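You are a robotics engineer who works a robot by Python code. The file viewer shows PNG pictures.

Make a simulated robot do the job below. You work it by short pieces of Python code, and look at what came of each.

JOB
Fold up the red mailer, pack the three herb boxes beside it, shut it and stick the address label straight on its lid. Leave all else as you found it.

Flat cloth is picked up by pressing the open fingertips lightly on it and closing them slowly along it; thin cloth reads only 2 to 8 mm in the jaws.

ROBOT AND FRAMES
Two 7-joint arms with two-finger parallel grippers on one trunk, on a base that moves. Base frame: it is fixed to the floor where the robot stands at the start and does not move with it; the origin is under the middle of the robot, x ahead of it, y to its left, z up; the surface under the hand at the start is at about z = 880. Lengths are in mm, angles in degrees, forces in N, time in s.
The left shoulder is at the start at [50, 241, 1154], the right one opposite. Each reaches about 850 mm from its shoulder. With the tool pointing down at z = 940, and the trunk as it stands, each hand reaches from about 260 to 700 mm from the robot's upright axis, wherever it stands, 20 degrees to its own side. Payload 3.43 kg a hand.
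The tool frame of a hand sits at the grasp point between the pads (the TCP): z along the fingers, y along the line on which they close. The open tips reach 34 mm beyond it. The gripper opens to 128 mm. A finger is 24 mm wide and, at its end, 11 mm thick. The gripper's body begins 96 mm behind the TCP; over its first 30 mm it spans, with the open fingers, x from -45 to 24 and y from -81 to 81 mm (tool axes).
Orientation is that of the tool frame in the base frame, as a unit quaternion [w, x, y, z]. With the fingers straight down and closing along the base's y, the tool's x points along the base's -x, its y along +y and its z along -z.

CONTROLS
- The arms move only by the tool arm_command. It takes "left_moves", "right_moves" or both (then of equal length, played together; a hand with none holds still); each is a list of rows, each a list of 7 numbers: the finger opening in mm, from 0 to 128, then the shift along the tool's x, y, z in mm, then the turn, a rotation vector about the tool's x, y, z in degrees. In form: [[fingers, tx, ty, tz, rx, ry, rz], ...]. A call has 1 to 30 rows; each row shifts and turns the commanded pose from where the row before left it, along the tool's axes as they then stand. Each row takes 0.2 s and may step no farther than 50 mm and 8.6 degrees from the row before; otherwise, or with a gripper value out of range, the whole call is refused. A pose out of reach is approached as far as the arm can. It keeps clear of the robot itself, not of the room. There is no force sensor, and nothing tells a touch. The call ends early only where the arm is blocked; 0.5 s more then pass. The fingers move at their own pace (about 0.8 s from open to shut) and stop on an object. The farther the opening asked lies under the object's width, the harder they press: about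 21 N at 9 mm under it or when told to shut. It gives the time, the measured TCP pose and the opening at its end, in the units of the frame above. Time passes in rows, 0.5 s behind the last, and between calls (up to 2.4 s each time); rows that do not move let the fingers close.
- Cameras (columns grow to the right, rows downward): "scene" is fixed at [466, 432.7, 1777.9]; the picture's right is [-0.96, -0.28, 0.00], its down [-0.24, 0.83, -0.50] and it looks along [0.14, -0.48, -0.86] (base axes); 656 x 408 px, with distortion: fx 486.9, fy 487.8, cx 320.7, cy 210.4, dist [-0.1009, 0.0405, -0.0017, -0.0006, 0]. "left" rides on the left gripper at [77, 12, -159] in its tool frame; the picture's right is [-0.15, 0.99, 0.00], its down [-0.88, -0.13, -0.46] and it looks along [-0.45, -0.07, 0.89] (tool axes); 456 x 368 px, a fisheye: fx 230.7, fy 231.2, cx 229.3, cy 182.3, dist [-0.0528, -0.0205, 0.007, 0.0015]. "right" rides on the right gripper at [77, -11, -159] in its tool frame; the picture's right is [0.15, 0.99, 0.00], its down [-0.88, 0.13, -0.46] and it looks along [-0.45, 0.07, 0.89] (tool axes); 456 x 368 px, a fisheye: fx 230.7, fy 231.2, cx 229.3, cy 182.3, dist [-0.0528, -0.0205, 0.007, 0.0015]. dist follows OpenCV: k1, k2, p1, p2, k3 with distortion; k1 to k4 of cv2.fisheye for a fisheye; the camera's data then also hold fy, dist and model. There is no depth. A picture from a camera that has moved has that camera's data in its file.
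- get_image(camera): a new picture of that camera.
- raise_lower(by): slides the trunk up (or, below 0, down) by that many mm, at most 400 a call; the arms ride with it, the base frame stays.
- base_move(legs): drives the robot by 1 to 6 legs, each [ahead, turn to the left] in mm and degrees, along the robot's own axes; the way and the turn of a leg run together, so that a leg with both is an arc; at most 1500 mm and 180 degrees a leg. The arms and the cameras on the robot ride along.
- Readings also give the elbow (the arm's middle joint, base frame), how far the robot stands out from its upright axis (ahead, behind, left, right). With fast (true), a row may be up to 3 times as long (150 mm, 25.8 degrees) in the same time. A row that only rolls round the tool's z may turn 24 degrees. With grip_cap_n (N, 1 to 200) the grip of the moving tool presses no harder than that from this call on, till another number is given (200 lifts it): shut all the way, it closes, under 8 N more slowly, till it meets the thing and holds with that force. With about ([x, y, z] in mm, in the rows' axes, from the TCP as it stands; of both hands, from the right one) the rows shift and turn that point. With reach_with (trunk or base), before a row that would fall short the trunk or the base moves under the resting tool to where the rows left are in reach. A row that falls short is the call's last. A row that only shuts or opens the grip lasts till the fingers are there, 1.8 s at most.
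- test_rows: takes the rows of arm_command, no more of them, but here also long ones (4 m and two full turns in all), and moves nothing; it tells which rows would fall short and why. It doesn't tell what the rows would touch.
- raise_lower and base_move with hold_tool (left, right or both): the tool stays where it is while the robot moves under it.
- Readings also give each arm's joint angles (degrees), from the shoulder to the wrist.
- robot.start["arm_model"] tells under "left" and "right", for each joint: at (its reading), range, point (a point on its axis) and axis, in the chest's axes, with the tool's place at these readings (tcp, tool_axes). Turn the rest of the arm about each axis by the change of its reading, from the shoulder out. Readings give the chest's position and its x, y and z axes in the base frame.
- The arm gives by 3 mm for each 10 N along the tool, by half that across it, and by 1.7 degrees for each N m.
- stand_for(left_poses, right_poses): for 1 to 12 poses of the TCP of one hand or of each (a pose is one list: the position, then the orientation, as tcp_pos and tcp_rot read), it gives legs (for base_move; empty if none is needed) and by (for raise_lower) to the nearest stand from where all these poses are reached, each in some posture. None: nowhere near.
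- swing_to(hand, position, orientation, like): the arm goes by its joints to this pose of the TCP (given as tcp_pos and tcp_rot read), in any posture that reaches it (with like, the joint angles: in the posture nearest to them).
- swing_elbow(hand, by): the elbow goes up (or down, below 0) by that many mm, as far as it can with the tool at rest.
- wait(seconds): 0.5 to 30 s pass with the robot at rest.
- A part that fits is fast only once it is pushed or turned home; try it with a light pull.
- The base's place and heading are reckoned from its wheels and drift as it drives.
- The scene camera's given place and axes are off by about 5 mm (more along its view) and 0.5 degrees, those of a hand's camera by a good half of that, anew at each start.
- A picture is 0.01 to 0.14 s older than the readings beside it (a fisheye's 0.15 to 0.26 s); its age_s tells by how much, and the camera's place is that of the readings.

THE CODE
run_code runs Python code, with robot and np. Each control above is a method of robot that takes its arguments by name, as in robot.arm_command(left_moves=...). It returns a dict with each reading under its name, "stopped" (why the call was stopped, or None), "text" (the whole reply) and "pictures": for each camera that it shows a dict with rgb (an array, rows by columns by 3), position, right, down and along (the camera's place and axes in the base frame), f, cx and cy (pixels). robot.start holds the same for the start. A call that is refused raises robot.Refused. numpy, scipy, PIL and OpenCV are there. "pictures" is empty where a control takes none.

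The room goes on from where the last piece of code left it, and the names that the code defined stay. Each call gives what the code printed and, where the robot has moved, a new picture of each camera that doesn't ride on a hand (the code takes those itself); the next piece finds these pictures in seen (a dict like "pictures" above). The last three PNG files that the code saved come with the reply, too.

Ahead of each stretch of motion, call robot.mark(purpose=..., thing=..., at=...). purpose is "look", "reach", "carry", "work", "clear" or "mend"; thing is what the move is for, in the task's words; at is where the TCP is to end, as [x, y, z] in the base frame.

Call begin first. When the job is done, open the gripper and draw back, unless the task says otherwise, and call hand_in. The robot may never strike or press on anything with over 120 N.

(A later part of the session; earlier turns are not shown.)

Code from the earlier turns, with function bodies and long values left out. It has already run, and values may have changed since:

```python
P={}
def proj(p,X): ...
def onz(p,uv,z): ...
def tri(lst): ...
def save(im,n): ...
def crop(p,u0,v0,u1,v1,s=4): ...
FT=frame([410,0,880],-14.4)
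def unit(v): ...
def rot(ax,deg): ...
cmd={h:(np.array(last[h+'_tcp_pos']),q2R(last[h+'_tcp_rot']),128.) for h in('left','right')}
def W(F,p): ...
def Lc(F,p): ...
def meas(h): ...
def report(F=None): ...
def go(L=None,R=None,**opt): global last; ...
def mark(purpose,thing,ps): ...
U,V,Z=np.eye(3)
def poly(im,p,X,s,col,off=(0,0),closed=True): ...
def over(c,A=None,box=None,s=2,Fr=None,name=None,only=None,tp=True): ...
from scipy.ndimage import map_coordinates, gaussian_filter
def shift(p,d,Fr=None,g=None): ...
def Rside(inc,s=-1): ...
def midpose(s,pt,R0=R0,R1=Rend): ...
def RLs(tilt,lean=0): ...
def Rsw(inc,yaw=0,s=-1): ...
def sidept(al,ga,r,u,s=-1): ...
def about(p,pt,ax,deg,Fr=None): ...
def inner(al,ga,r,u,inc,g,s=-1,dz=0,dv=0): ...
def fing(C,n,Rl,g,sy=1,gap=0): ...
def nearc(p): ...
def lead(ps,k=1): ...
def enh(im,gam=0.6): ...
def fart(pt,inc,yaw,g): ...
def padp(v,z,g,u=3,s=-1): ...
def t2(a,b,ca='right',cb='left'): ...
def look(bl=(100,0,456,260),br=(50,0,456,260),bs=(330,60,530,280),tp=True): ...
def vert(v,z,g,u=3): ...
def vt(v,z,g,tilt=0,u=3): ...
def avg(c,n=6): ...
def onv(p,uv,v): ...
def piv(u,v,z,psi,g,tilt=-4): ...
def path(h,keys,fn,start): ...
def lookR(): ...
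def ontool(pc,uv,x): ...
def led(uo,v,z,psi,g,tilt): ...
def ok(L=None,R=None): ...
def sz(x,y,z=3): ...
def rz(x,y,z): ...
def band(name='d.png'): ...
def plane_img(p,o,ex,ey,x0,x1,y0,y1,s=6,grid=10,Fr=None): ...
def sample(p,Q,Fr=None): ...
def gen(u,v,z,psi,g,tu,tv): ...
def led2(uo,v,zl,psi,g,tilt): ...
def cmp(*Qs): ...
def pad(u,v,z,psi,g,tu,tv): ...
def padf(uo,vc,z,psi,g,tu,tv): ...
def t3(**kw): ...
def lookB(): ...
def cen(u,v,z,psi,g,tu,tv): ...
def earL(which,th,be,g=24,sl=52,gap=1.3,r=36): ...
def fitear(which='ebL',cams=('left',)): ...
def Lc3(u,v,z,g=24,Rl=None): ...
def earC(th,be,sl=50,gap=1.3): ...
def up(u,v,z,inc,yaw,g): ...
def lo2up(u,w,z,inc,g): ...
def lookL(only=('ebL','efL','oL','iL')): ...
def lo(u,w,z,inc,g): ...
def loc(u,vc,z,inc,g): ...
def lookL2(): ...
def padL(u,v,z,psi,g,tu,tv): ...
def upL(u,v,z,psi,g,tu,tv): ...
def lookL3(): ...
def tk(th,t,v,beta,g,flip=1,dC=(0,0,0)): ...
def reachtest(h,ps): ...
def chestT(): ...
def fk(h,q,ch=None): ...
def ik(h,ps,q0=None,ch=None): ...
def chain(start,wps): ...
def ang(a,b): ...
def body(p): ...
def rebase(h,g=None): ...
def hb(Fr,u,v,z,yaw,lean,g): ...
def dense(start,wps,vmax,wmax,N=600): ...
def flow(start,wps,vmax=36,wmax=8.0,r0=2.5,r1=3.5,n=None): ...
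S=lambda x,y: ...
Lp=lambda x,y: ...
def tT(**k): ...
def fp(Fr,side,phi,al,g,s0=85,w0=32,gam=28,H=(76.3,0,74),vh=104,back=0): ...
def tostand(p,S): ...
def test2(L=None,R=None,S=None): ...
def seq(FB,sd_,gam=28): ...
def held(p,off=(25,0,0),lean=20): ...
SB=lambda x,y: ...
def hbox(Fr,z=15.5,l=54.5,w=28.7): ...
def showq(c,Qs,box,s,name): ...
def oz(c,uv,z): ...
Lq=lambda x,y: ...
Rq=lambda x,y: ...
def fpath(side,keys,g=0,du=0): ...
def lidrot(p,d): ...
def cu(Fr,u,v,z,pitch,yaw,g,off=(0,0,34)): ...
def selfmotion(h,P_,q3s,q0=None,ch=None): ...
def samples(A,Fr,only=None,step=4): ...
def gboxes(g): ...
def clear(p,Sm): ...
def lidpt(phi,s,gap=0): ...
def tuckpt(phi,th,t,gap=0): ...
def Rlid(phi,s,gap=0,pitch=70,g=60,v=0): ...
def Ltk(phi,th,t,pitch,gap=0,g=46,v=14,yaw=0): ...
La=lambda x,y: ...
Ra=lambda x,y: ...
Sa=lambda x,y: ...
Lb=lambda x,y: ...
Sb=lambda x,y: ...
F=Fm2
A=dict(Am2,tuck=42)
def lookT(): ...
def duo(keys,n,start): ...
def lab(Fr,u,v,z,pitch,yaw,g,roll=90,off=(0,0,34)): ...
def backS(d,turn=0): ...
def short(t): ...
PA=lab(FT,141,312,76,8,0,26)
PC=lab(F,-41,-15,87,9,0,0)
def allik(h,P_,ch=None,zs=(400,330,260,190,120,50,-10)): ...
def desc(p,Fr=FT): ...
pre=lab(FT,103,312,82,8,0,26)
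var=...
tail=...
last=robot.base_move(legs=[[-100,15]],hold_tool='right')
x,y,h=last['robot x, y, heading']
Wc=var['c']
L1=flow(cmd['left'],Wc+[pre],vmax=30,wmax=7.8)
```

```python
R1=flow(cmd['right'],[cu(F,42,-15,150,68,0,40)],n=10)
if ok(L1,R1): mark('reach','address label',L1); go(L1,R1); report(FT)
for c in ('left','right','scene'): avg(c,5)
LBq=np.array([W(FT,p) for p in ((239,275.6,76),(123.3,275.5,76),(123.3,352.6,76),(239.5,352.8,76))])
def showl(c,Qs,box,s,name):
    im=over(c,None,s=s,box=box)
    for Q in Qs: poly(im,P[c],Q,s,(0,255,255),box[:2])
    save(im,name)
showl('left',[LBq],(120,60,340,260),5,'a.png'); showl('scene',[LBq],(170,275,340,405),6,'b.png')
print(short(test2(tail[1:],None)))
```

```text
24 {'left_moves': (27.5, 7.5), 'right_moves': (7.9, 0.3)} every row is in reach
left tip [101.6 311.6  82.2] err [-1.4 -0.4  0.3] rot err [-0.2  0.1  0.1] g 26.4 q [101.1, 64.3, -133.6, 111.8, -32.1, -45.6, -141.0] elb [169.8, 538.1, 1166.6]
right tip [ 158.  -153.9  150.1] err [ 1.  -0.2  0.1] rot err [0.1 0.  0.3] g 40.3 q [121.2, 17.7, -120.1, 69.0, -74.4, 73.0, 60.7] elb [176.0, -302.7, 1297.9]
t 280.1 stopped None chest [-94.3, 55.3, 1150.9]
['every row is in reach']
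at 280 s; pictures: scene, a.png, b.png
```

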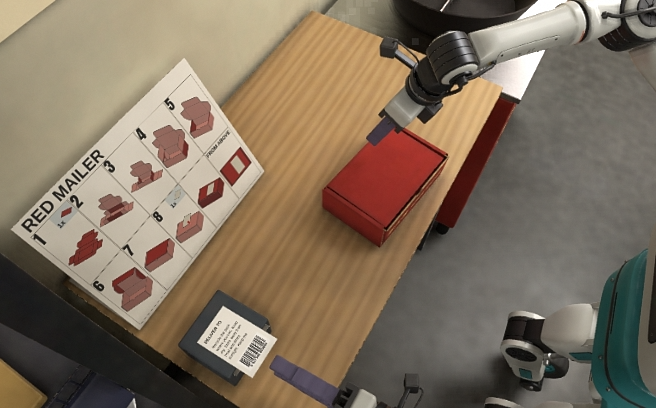

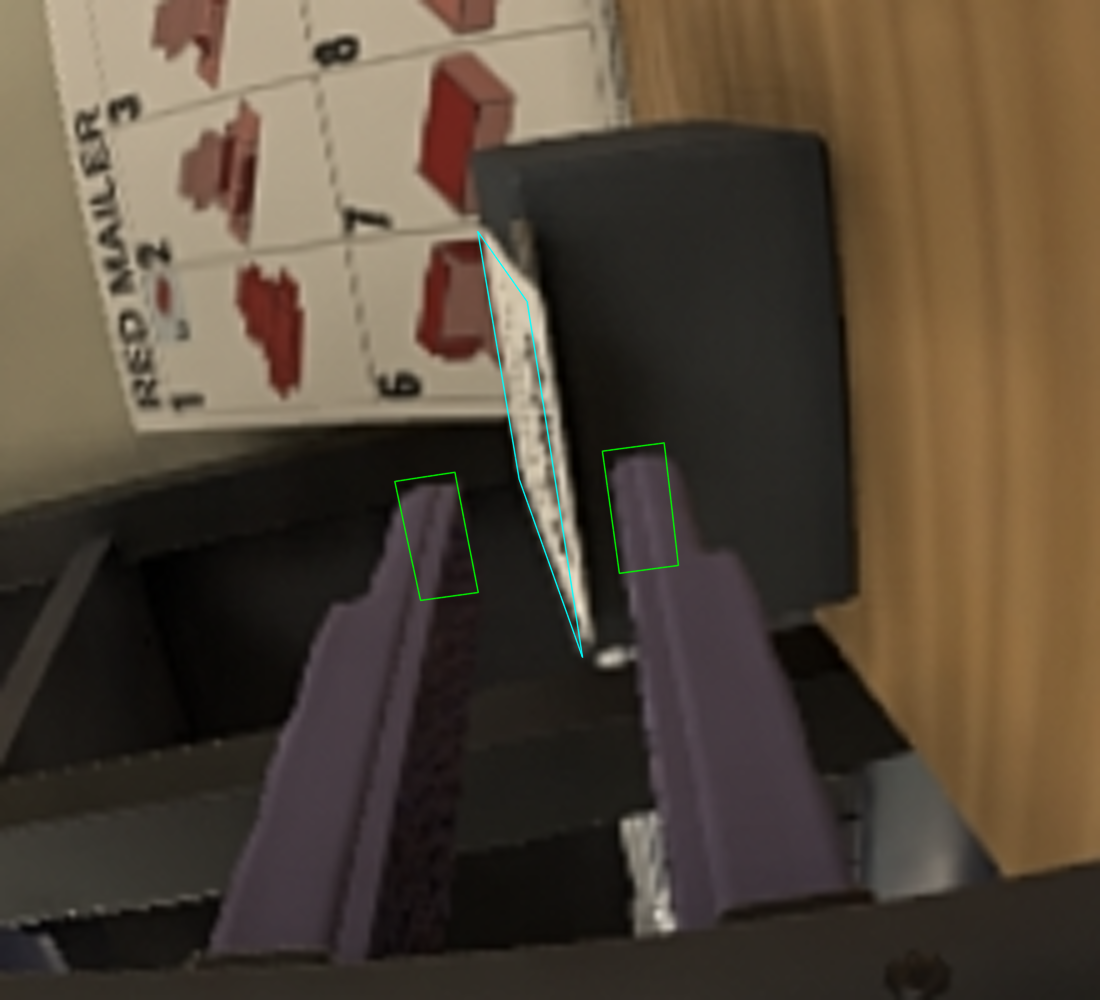

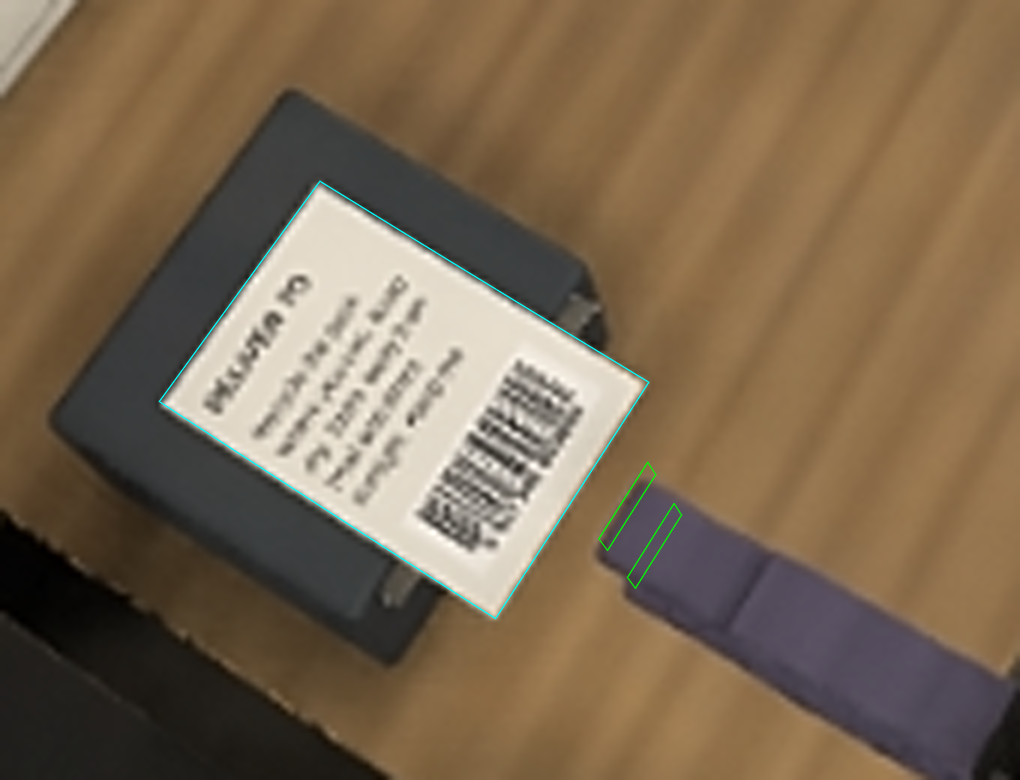

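```python
gA=lab(FT,141.5,311,74.3,7,0,16)
L1=flow(cmd['left'],[lab(FT,122,311,77,7.3,0,21),gA],vmax=10,r0=1.5,r1=3)+[shift(gA,(0,0,0),g=0)]*2
if ok(L1): mark('reach','address label',L1); go(L1); report(FT)
for c in ('left','right','scene'): avg(c,4)
showl('left',[LBq],(120,60,340,260),5,'a.png'); showl('scene',[LBq],(170,275,340,405),6,'b.png')
```

```text
9 {'left_moves': (7.8, 0.3)} every row is in reach
left tip [140.6 311.2  77.7] err [-0.9  0.2  3.3] rot err [-0.  -0.3  0. ] g 0.2 q [92.7, 59.2, -125.2, 102.4, -34.2, -43.5, -138.8] elb [194.9, 521.3, 1152.2]
right tip [ 157.7 -153.8  150.1] err [ 0.7 -0.   0.1] rot err [0.1 0.  0.3] g 40.3 q [120.9, 17.8, -120.3, 69.4, -74.6, 72.6, 61.1] elb [175.7, -303.1, 1300.0]
t 282.5 stopped None chest [-93.4, 53.9, 1156.0]
at 283 s; pictures: scene, a.png, b.png
```

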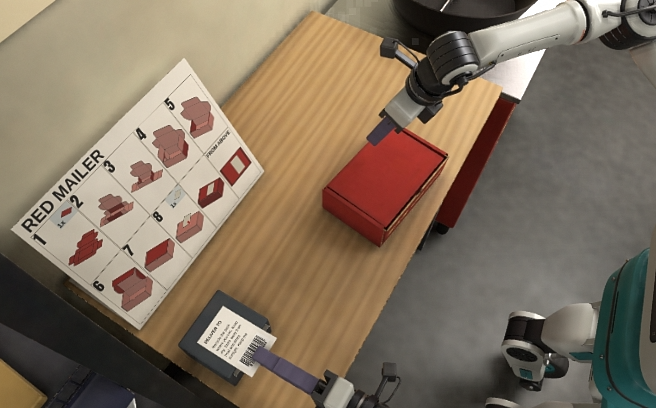

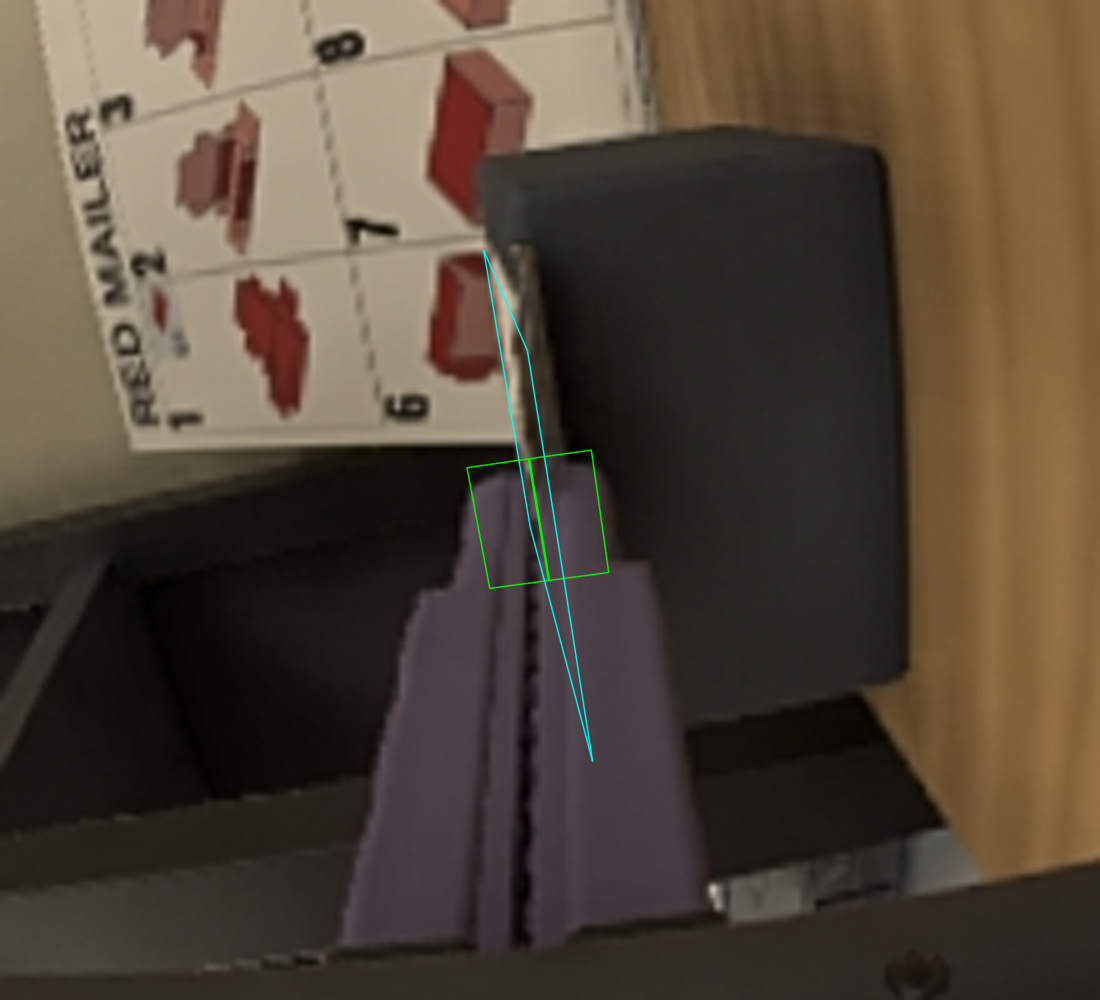

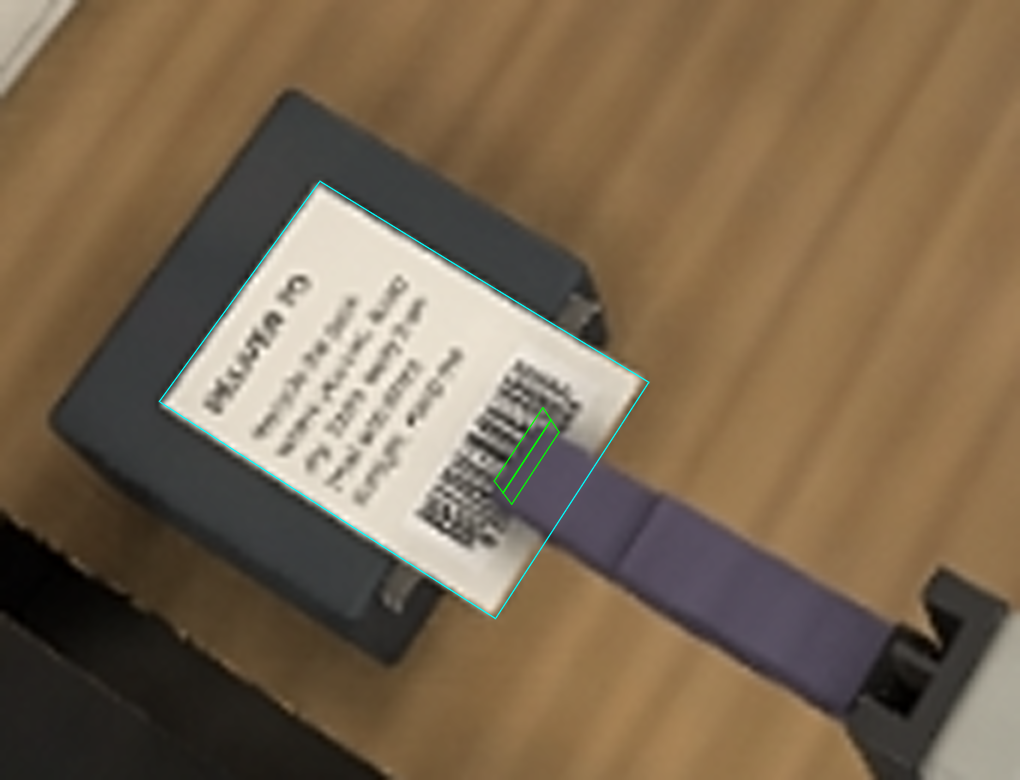

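```python
L1=flow(cmd['left'],[lab(FT,143,311,86,14,0,0),lab(FT,146,311,102,21,0,0)],vmax=8,wmax=4,r0=1.5,r1=2)
if ok(L1): mark('work','address label',L1); go(L1); report(FT)
for c in ('left','right','scene'): avg(c,4)
save(crop(P['left'],160,60,330,220,6),'a.png'); showl('scene',[LBq],(170,275,340,405),6,'b.png')
```

```text
7 {'left_moves': (6.6, 2.8)} every row is in reach
left tip [143.2 309.5 101.3] err [-2.8 -1.5 -0.8] rot err [ 0.1 -0.1 -0. ] g 0.2 q [114.1, 56.8, -136.3, 104.8, 2.0, -31.7, -160.6] elb [187.8, 512.2, 1218.3]
right tip [ 157.9 -153.8  149.9] err [ 1.  0. -0.] rot err [0.1 0.1 0.3] g 40.3 q [120.9, 17.8, -120.3, 69.4, -74.6, 72.6, 61.0] elb [175.7, -303.1, 1300.0]
t 284.9 stopped None chest [-93.1, 54.0, 1155.9]
at 285 s; pictures: scene, a.png, b.png
```

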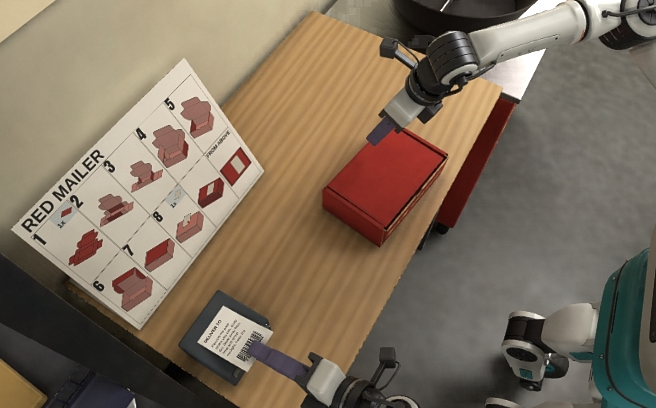

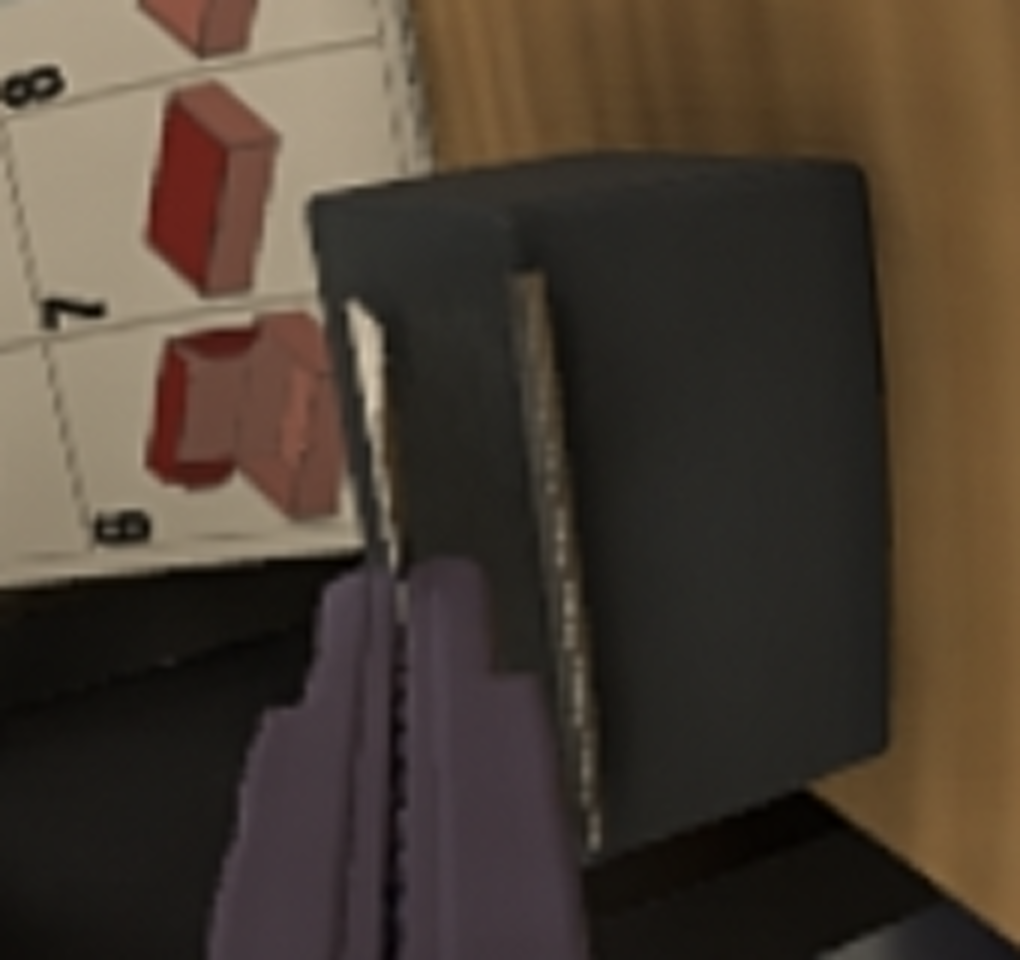

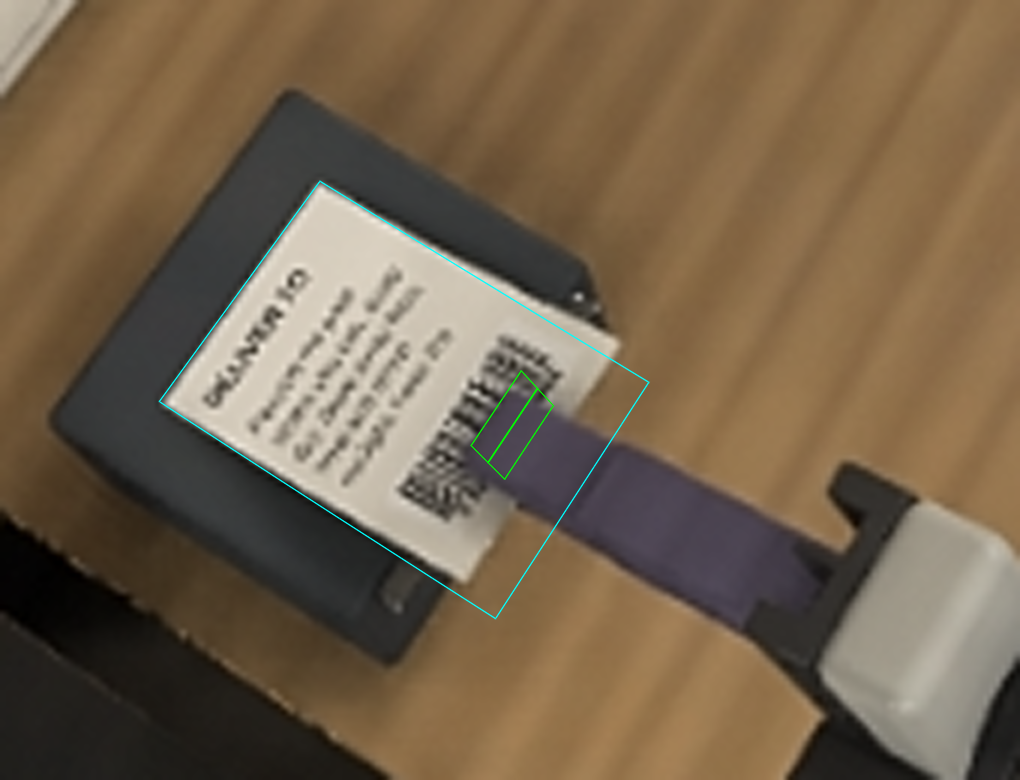

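```python
L1=flow(cmd['left'],[lab(FT,149,311,120,23,0,0),lab(FT,146,309,140,18,0,0),lab(FT,138,298,152,13,0,0)],vmax=10,wmax=4,r0=1.5,r1=2)
tail2=[lab(FT,125,220,150,13,0,0),lab(FT,120,120,140,13,-2,0),lab(FT,105,0,135,13,-5,0),lab(F,-42,-15,125,13,0,0),PC,lab(F,-66,-15,98,15,0,20)]
print(short(test2(L1+tail2,None)))
if ok(L1): mark('work','address label',L1); go(L1); report(FT)
for c in ('left','right','scene'): avg(c,4)
save(crop(P['left'],160,60,330,220,6),'a.png'); showl('scene',[LBq],(170,260,340,405),6,'b.png')
```

```text
['every row is in reach']
8 {'left_moves': (8.4, 3.0)} every row is in reach
left tip [136.3 297.2 151.6] err [-1.7 -0.9 -0.4] rot err [ 0.1 -0.   0.2] g 0.2 q [114.7, 60.2, -132.8, 110.8, -5.1, -37.9, -158.2] elb [179.2, 526.0, 1212.7]
right tip [ 157.9 -153.9  149.9] err [ 1.  -0.1 -0. ] rot err [0.1 0.1 0.3] g 40.3 q [120.9, 17.8, -120.3, 69.4, -74.6, 72.6, 61.0] elb [175.7, -303.1, 1300.0]
t 286.9 stopped None chest [-93.1, 53.9, 1155.9]
at 287 s; pictures: scene, a.png, b.png
```

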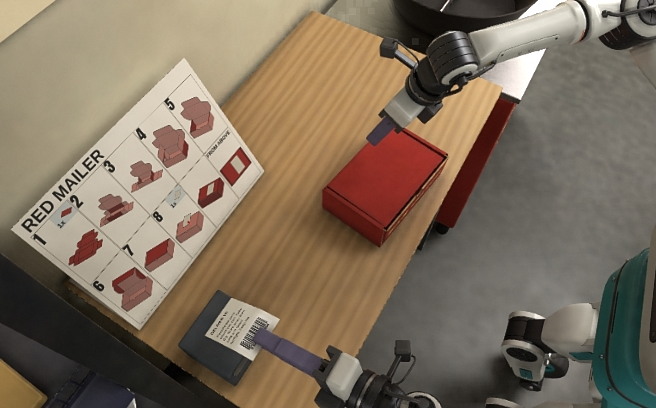

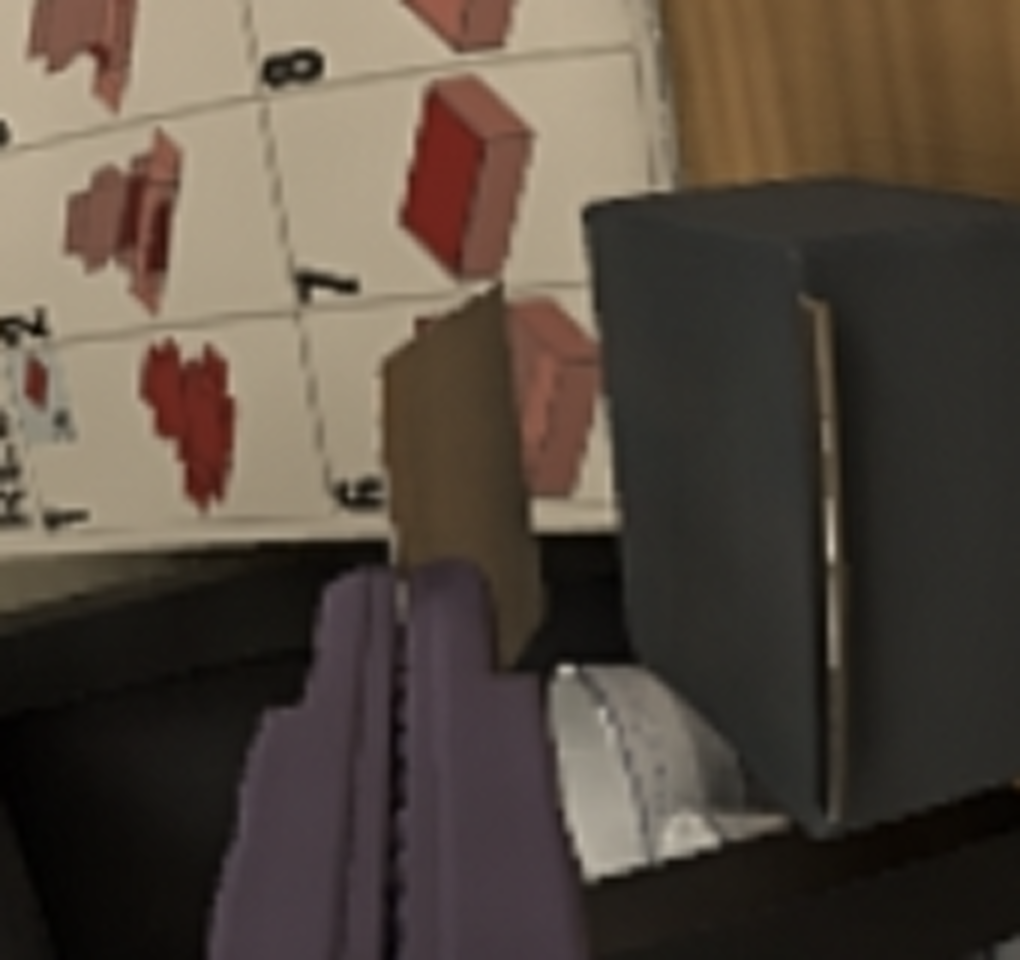

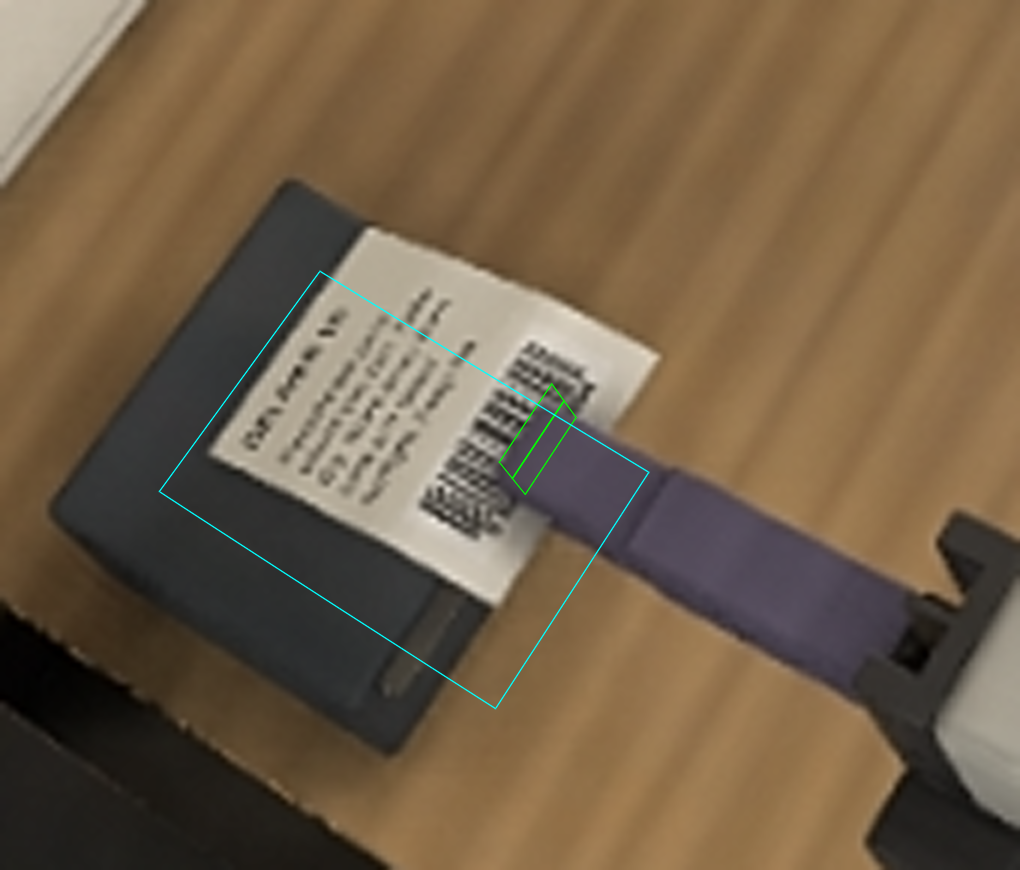

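```python
Lz=lambda x,y:(160+x/6,60+y/6); Sz=lambda x,y:(170+x/6,260+y/6)
Ps=dict(P['scene']); Ps['position']=Ps['position']+FT[1]@np.array([0,-3,0])
tipT=Lc(FT,meas('left')[0]+34*meas('left')[1][:,2])
for l_,s_ in (((500,283),(370,228)),((548,612),(207,453))):
    X,e=tri([(P['left'],np.array(Lz(*l_))-.5),(Ps,np.array(Sz(*s_))-.5)]); print(Lc(FT,X),Lc(FT,X)-tipT,e)
for s_ in ((660,356),(497,605)): print(Lc(FT,onz(Ps,np.array(Sz(*s_))-.5,880+155.5).ravel())-tipT)
```

```text
[222.3 262.3 108.3] [ 86.1 -34.9 -43.3] [1.5348610424843903, 1.5348610424843534]
[223.2 338.1 106.9] [ 86.9  40.9 -44.7] [1.0373878343060623, 1.037387834305986]
[-15.8 -37.2   3.9]
[-16.   38.4   3.9]
at 287 s; pictures: none, as the robot has not moved
```

```python
hv=lab(F,-27.5,-16.5,133,12,-0.5,0)
L1=flow(cmd['left'],[lab(FT,122,210,152,13,-1,0),lab(FT,112,60,150,13,-4,0),lab(F,-28,40,143,12,-0.3,0),hv],vmax=26,r0=3,r1=5)
print(short(test2(L1[1::2]+[hv,PC,lab(F,-66,-15,98,15,0,20)],None)))
if ok(L1): mark('carry','address label',L1); go(L1); report(F)
last=robot.wait(seconds=0.5)
for c in ('left','right','scene'): avg(c,6)
over('right',A,s=4,box=(90,70,370,290),name='a.png',only=('back','oR','oL','lid')); over('scene',A,s=7,box=(310,105,465,255),name='b.png',only=('lid',)); over('left',A,s=4,box=(130,20,380,270),name='c.png',only=('lid',))
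```

```text
['every row is in reach']
21 {'left_moves': (25.6, 1.1)} every row is in reach
left tip [-30.3 -18.2 133.2] err [-2.8 -1.7  0.1] rot err [ 0.1 -0.1  0.1] g 0.2 q [100.4, -4.5, -114.4, 100.7, 15.2, -80.7, -154.8] elb [283.4, 206.5, 1201.0]
right tip [ 42.8 -14.6 149.9] err [ 0.9  0.3 -0. ] rot err [0.1 0.1 0.3] g 40.3 q [121.1, 17.7, -120.2, 69.2, -74.5, 72.8, 60.9] elb [176.7, -305.6, 1298.1]
t 291.6 stopped None chest [-94.9, 53.7, 1153.2]
at 292 s; pictures: scene, a.png, b.png, c.png
```

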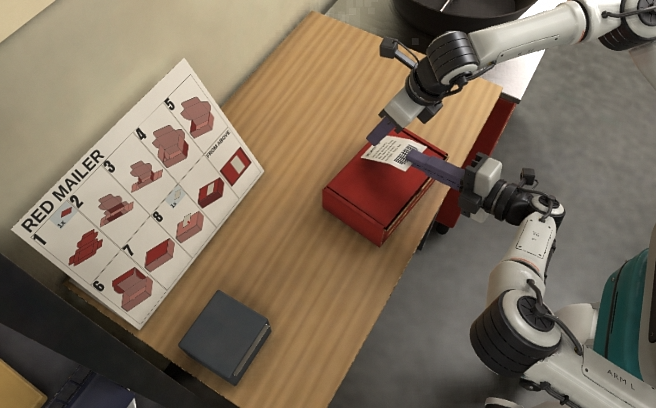

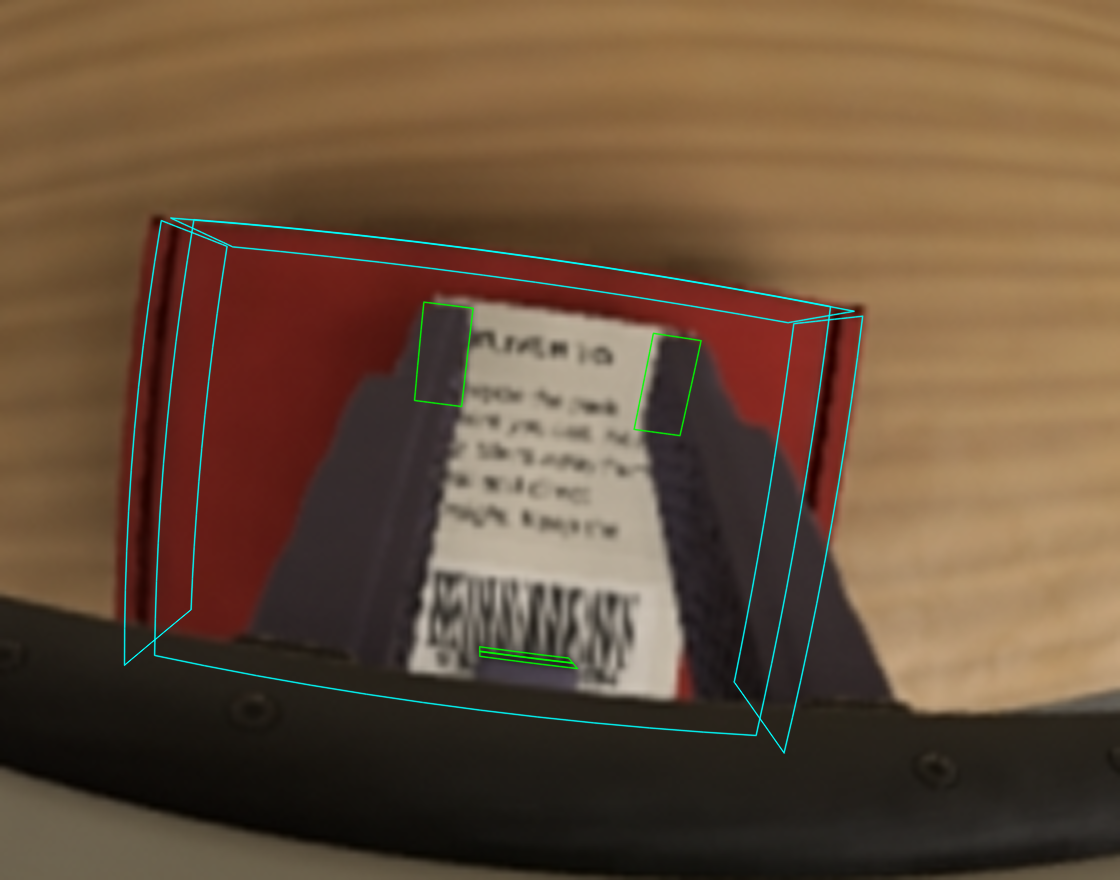

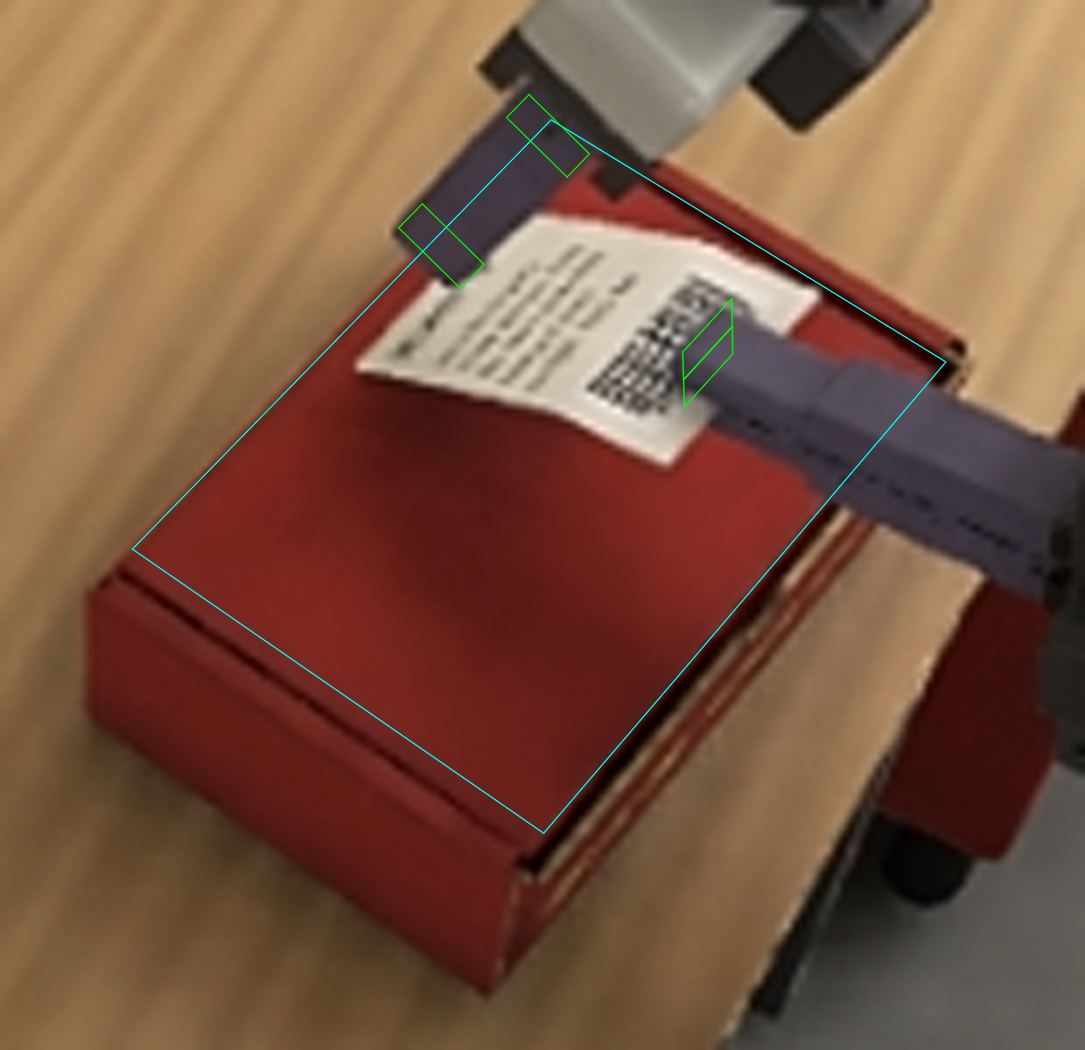

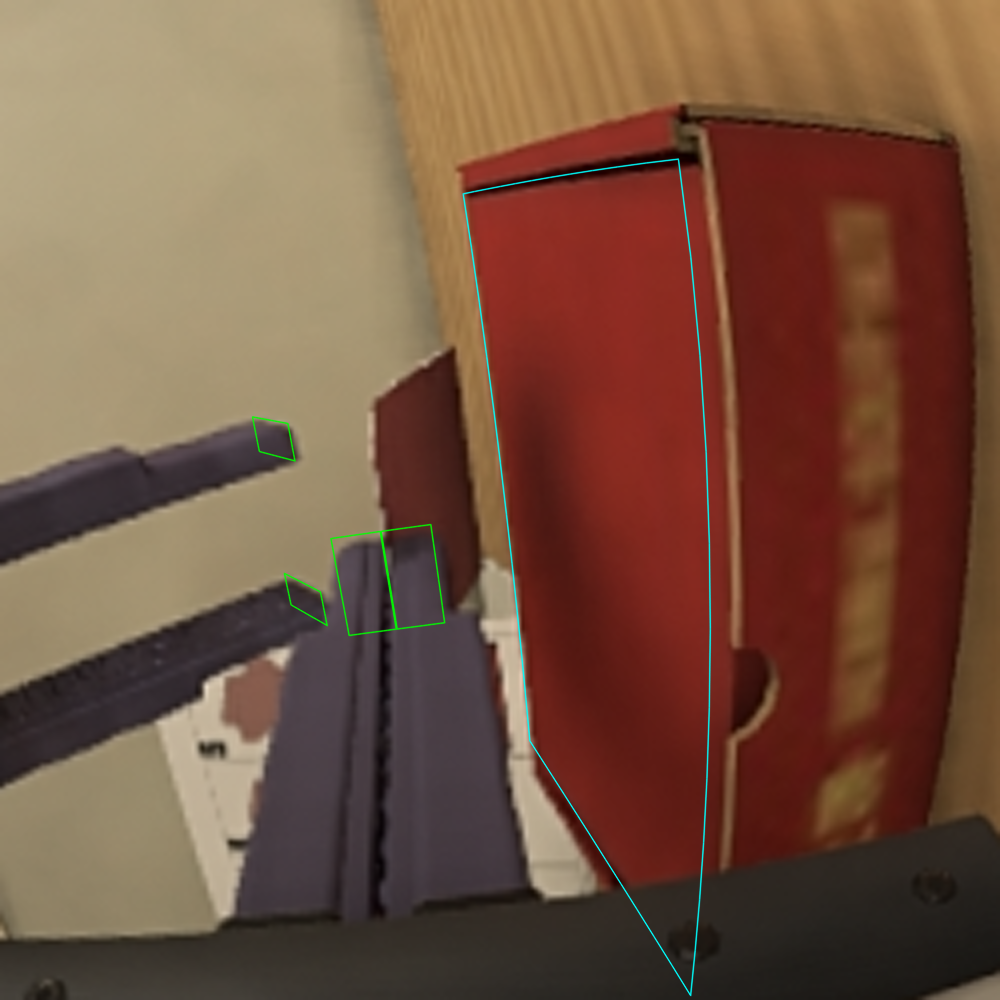

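```python
def edgefit(c,p0,p1,z,ch=1,r=6,n=40,Pc=None):
    "sub-pixel edge near the segment p0-p1 (frame F, height z)"
    p=Pc or P[c]; a=p['rgb'].astype(np.float32)[...,ch]; p0=np.r_[p0,z]; p1=np.r_[p1,z]; d=unit(p1-p0); nn=np.cross(Z,d); out=[]
    for t in np.linspace(0,1,n):
        s=np.arange(-r,r+.01,.25); X=p0+(p1-p0)*t+s[:,None]*nn; uv=proj(p,X@F[1].T+F[0]); f=map_coordinates(a,[uv[:,1],uv[:,0]],order=1)
        lo_,hi=f[:6].mean(),f[-6:].mean()
        if abs(hi-lo_)<15: continue
        w=(f-lo_)/(hi-lo_); k=np.where((w[:-1]<.5)&(w[1:]>=.5))[0]
        if len(k)==1: k=k[0]; out.append(X[k]+nn*.25*(.5-w[k])/(w[k+1]-w[k]))
    out=np.array(out)[:,:2]; m=out.mean(0); v=np.linalg.svd(out-m)[2][0]; v=v*np.sign(v@d[:2])
    return np.round(m,1),round(float(np.degrees(np.arctan2(v[1],v[0]))),2),len(out)
Rz=lambda x,y:(90+x/4,70+y/4); Sz=lambda x,y:(310+x/7,105+y/7); Lz=lambda x,y:(130+x/4,20+y/4)
print('far corners',t3(right=Rz(695,335),left=Lz(454,348)),t3(right=Rz(436,295),left=Lz(483,585)))
print('R: back edge',edgefit('right',(77,-95),(77,95),75),'left side',edgefit('right',(-55,117),(65,117),76,r=3.5),'right side',edgefit('right',(0,-117),(65,-117),76,r=3.5))
m=oz('right',Rz(560,313),90); print(m,'label far edge',edgefit('right',(m[0],m[1]-22),(m[0],m[1]+22),90))
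m=oz('right',Rz(545,570),128); print(m,'barcode top',edgefit('right',(m[0],m[1]-20),(m[0],m[1]+20),128,r=3))
print('scene back',edgefit('scene',(78,10),(78,100),75,r=7))
for s_,z in (((356,368),90),((668,466),136.5),((822,295),136.5)): print(oz('scene',Sz(*s_),z))
for s_,z in (((88,590),76),((517,868),76),((965,343),76)): print('box',oz('scene',Sz(*s_),z))
```

```text
far corners (array([ 58.6, -55.9,  89.5]), array([1.3, 1.3])) (array([58.4, 22.6, 90.2]), array([3.3, 3.3]))
R: back edge (array([77.4, -0. ]), 90.41, 40) left side (array([  5. , 118.7]), 0.21, 40) right side (array([  32.5, -116.1]), 0.32, 40)
[ 59.3 -16.8  90. ] label far edge (array([ 59.4, -16.8]), 89.94, 40)
Traceback (most recent call last):
  File "code184", line 16, in <module>
    m=oz('right',Rz(545,570),128); print(m,'barcode top',edgefit('right',(m[0],m[1]-20),(m[0],m[1]+20),128,r=3))
                                                         ~~~~~~~^^^^^^^^^^^^^^^^^^^^^^^^^^^^^^^^^^^^^^^^^^^^^^^
  File "code184", line 10, in edgefit
    out=np.array(out)[:,:2]; m=out.mean(0); v=np.linalg.svd(out-m)[2][0]; v=v*np.sign(v@d[:2])
        ~~~~~~~~~~~~~^^^^^^
IndexError: too many indices for array: array is 1-dimensional, but 2 were indexed
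at 292 s; pictures: none, as the robot has not moved
```

```python
L1=flow(cmd['left'],[lab(F,-27.5,-13.9,123,12,-0.15,0),lab(F,-27.7,-13.8,117,12,-0.15,0),lab(F,-32.5,-13.8,103,11,-0.15,0),lab(F,-36.5,-13.8,89.5,10,-0.15,0)],vmax=5,r0=1.5,r1=2)
R1=[cmd['right']]*4+flow(cmd['right'],[cu(F,46,-14,92,72,0,40,(-12,0,34))],n=len(L1)-4)
if ok(L1,R1): mark('carry','address label',L1); go(L1,R1); report(F)
def lookLb():
    for c in ('left','right','scene'): avg(c,4)
    over('right',None,s=4,box=(70,70,390,290),name='a.png'); over('scene',None,s=7,box=(310,105,465,255),name='b.png',tp=False); over('left',None,s=6,box=(170,50,330,210),name='c.png',tp=False)
lookLb()
```

```text
12 {'left_moves': (4.4, 0.4), 'right_moves': (10.6, 0.8)} every row is in reach
left tip [-39.1 -14.8  89.4] err [-2.6 -1.  -0.1] rot err [ 0.2 -0.   0.1] g 0.2 q [95.1, -6.6, -120.0, 99.4, 8.4, -84.0, -149.8] elb [282.2, 194.3, 1169.4]
right tip [ 57.5 -11.6  96. ] err [0.1 2.4 0.3] rot err [ 0.1  0.  -0.1] g 40.3 q [113.4, 15.4, -120.2, 61.2, -73.7, 71.6, 56.5] elb [195.7, -294.4, 1263.6]
t 295.0 stopped None chest [-95.0, 53.7, 1153.2]
at 295 s; pictures: scene, a.png, b.png, c.png
```

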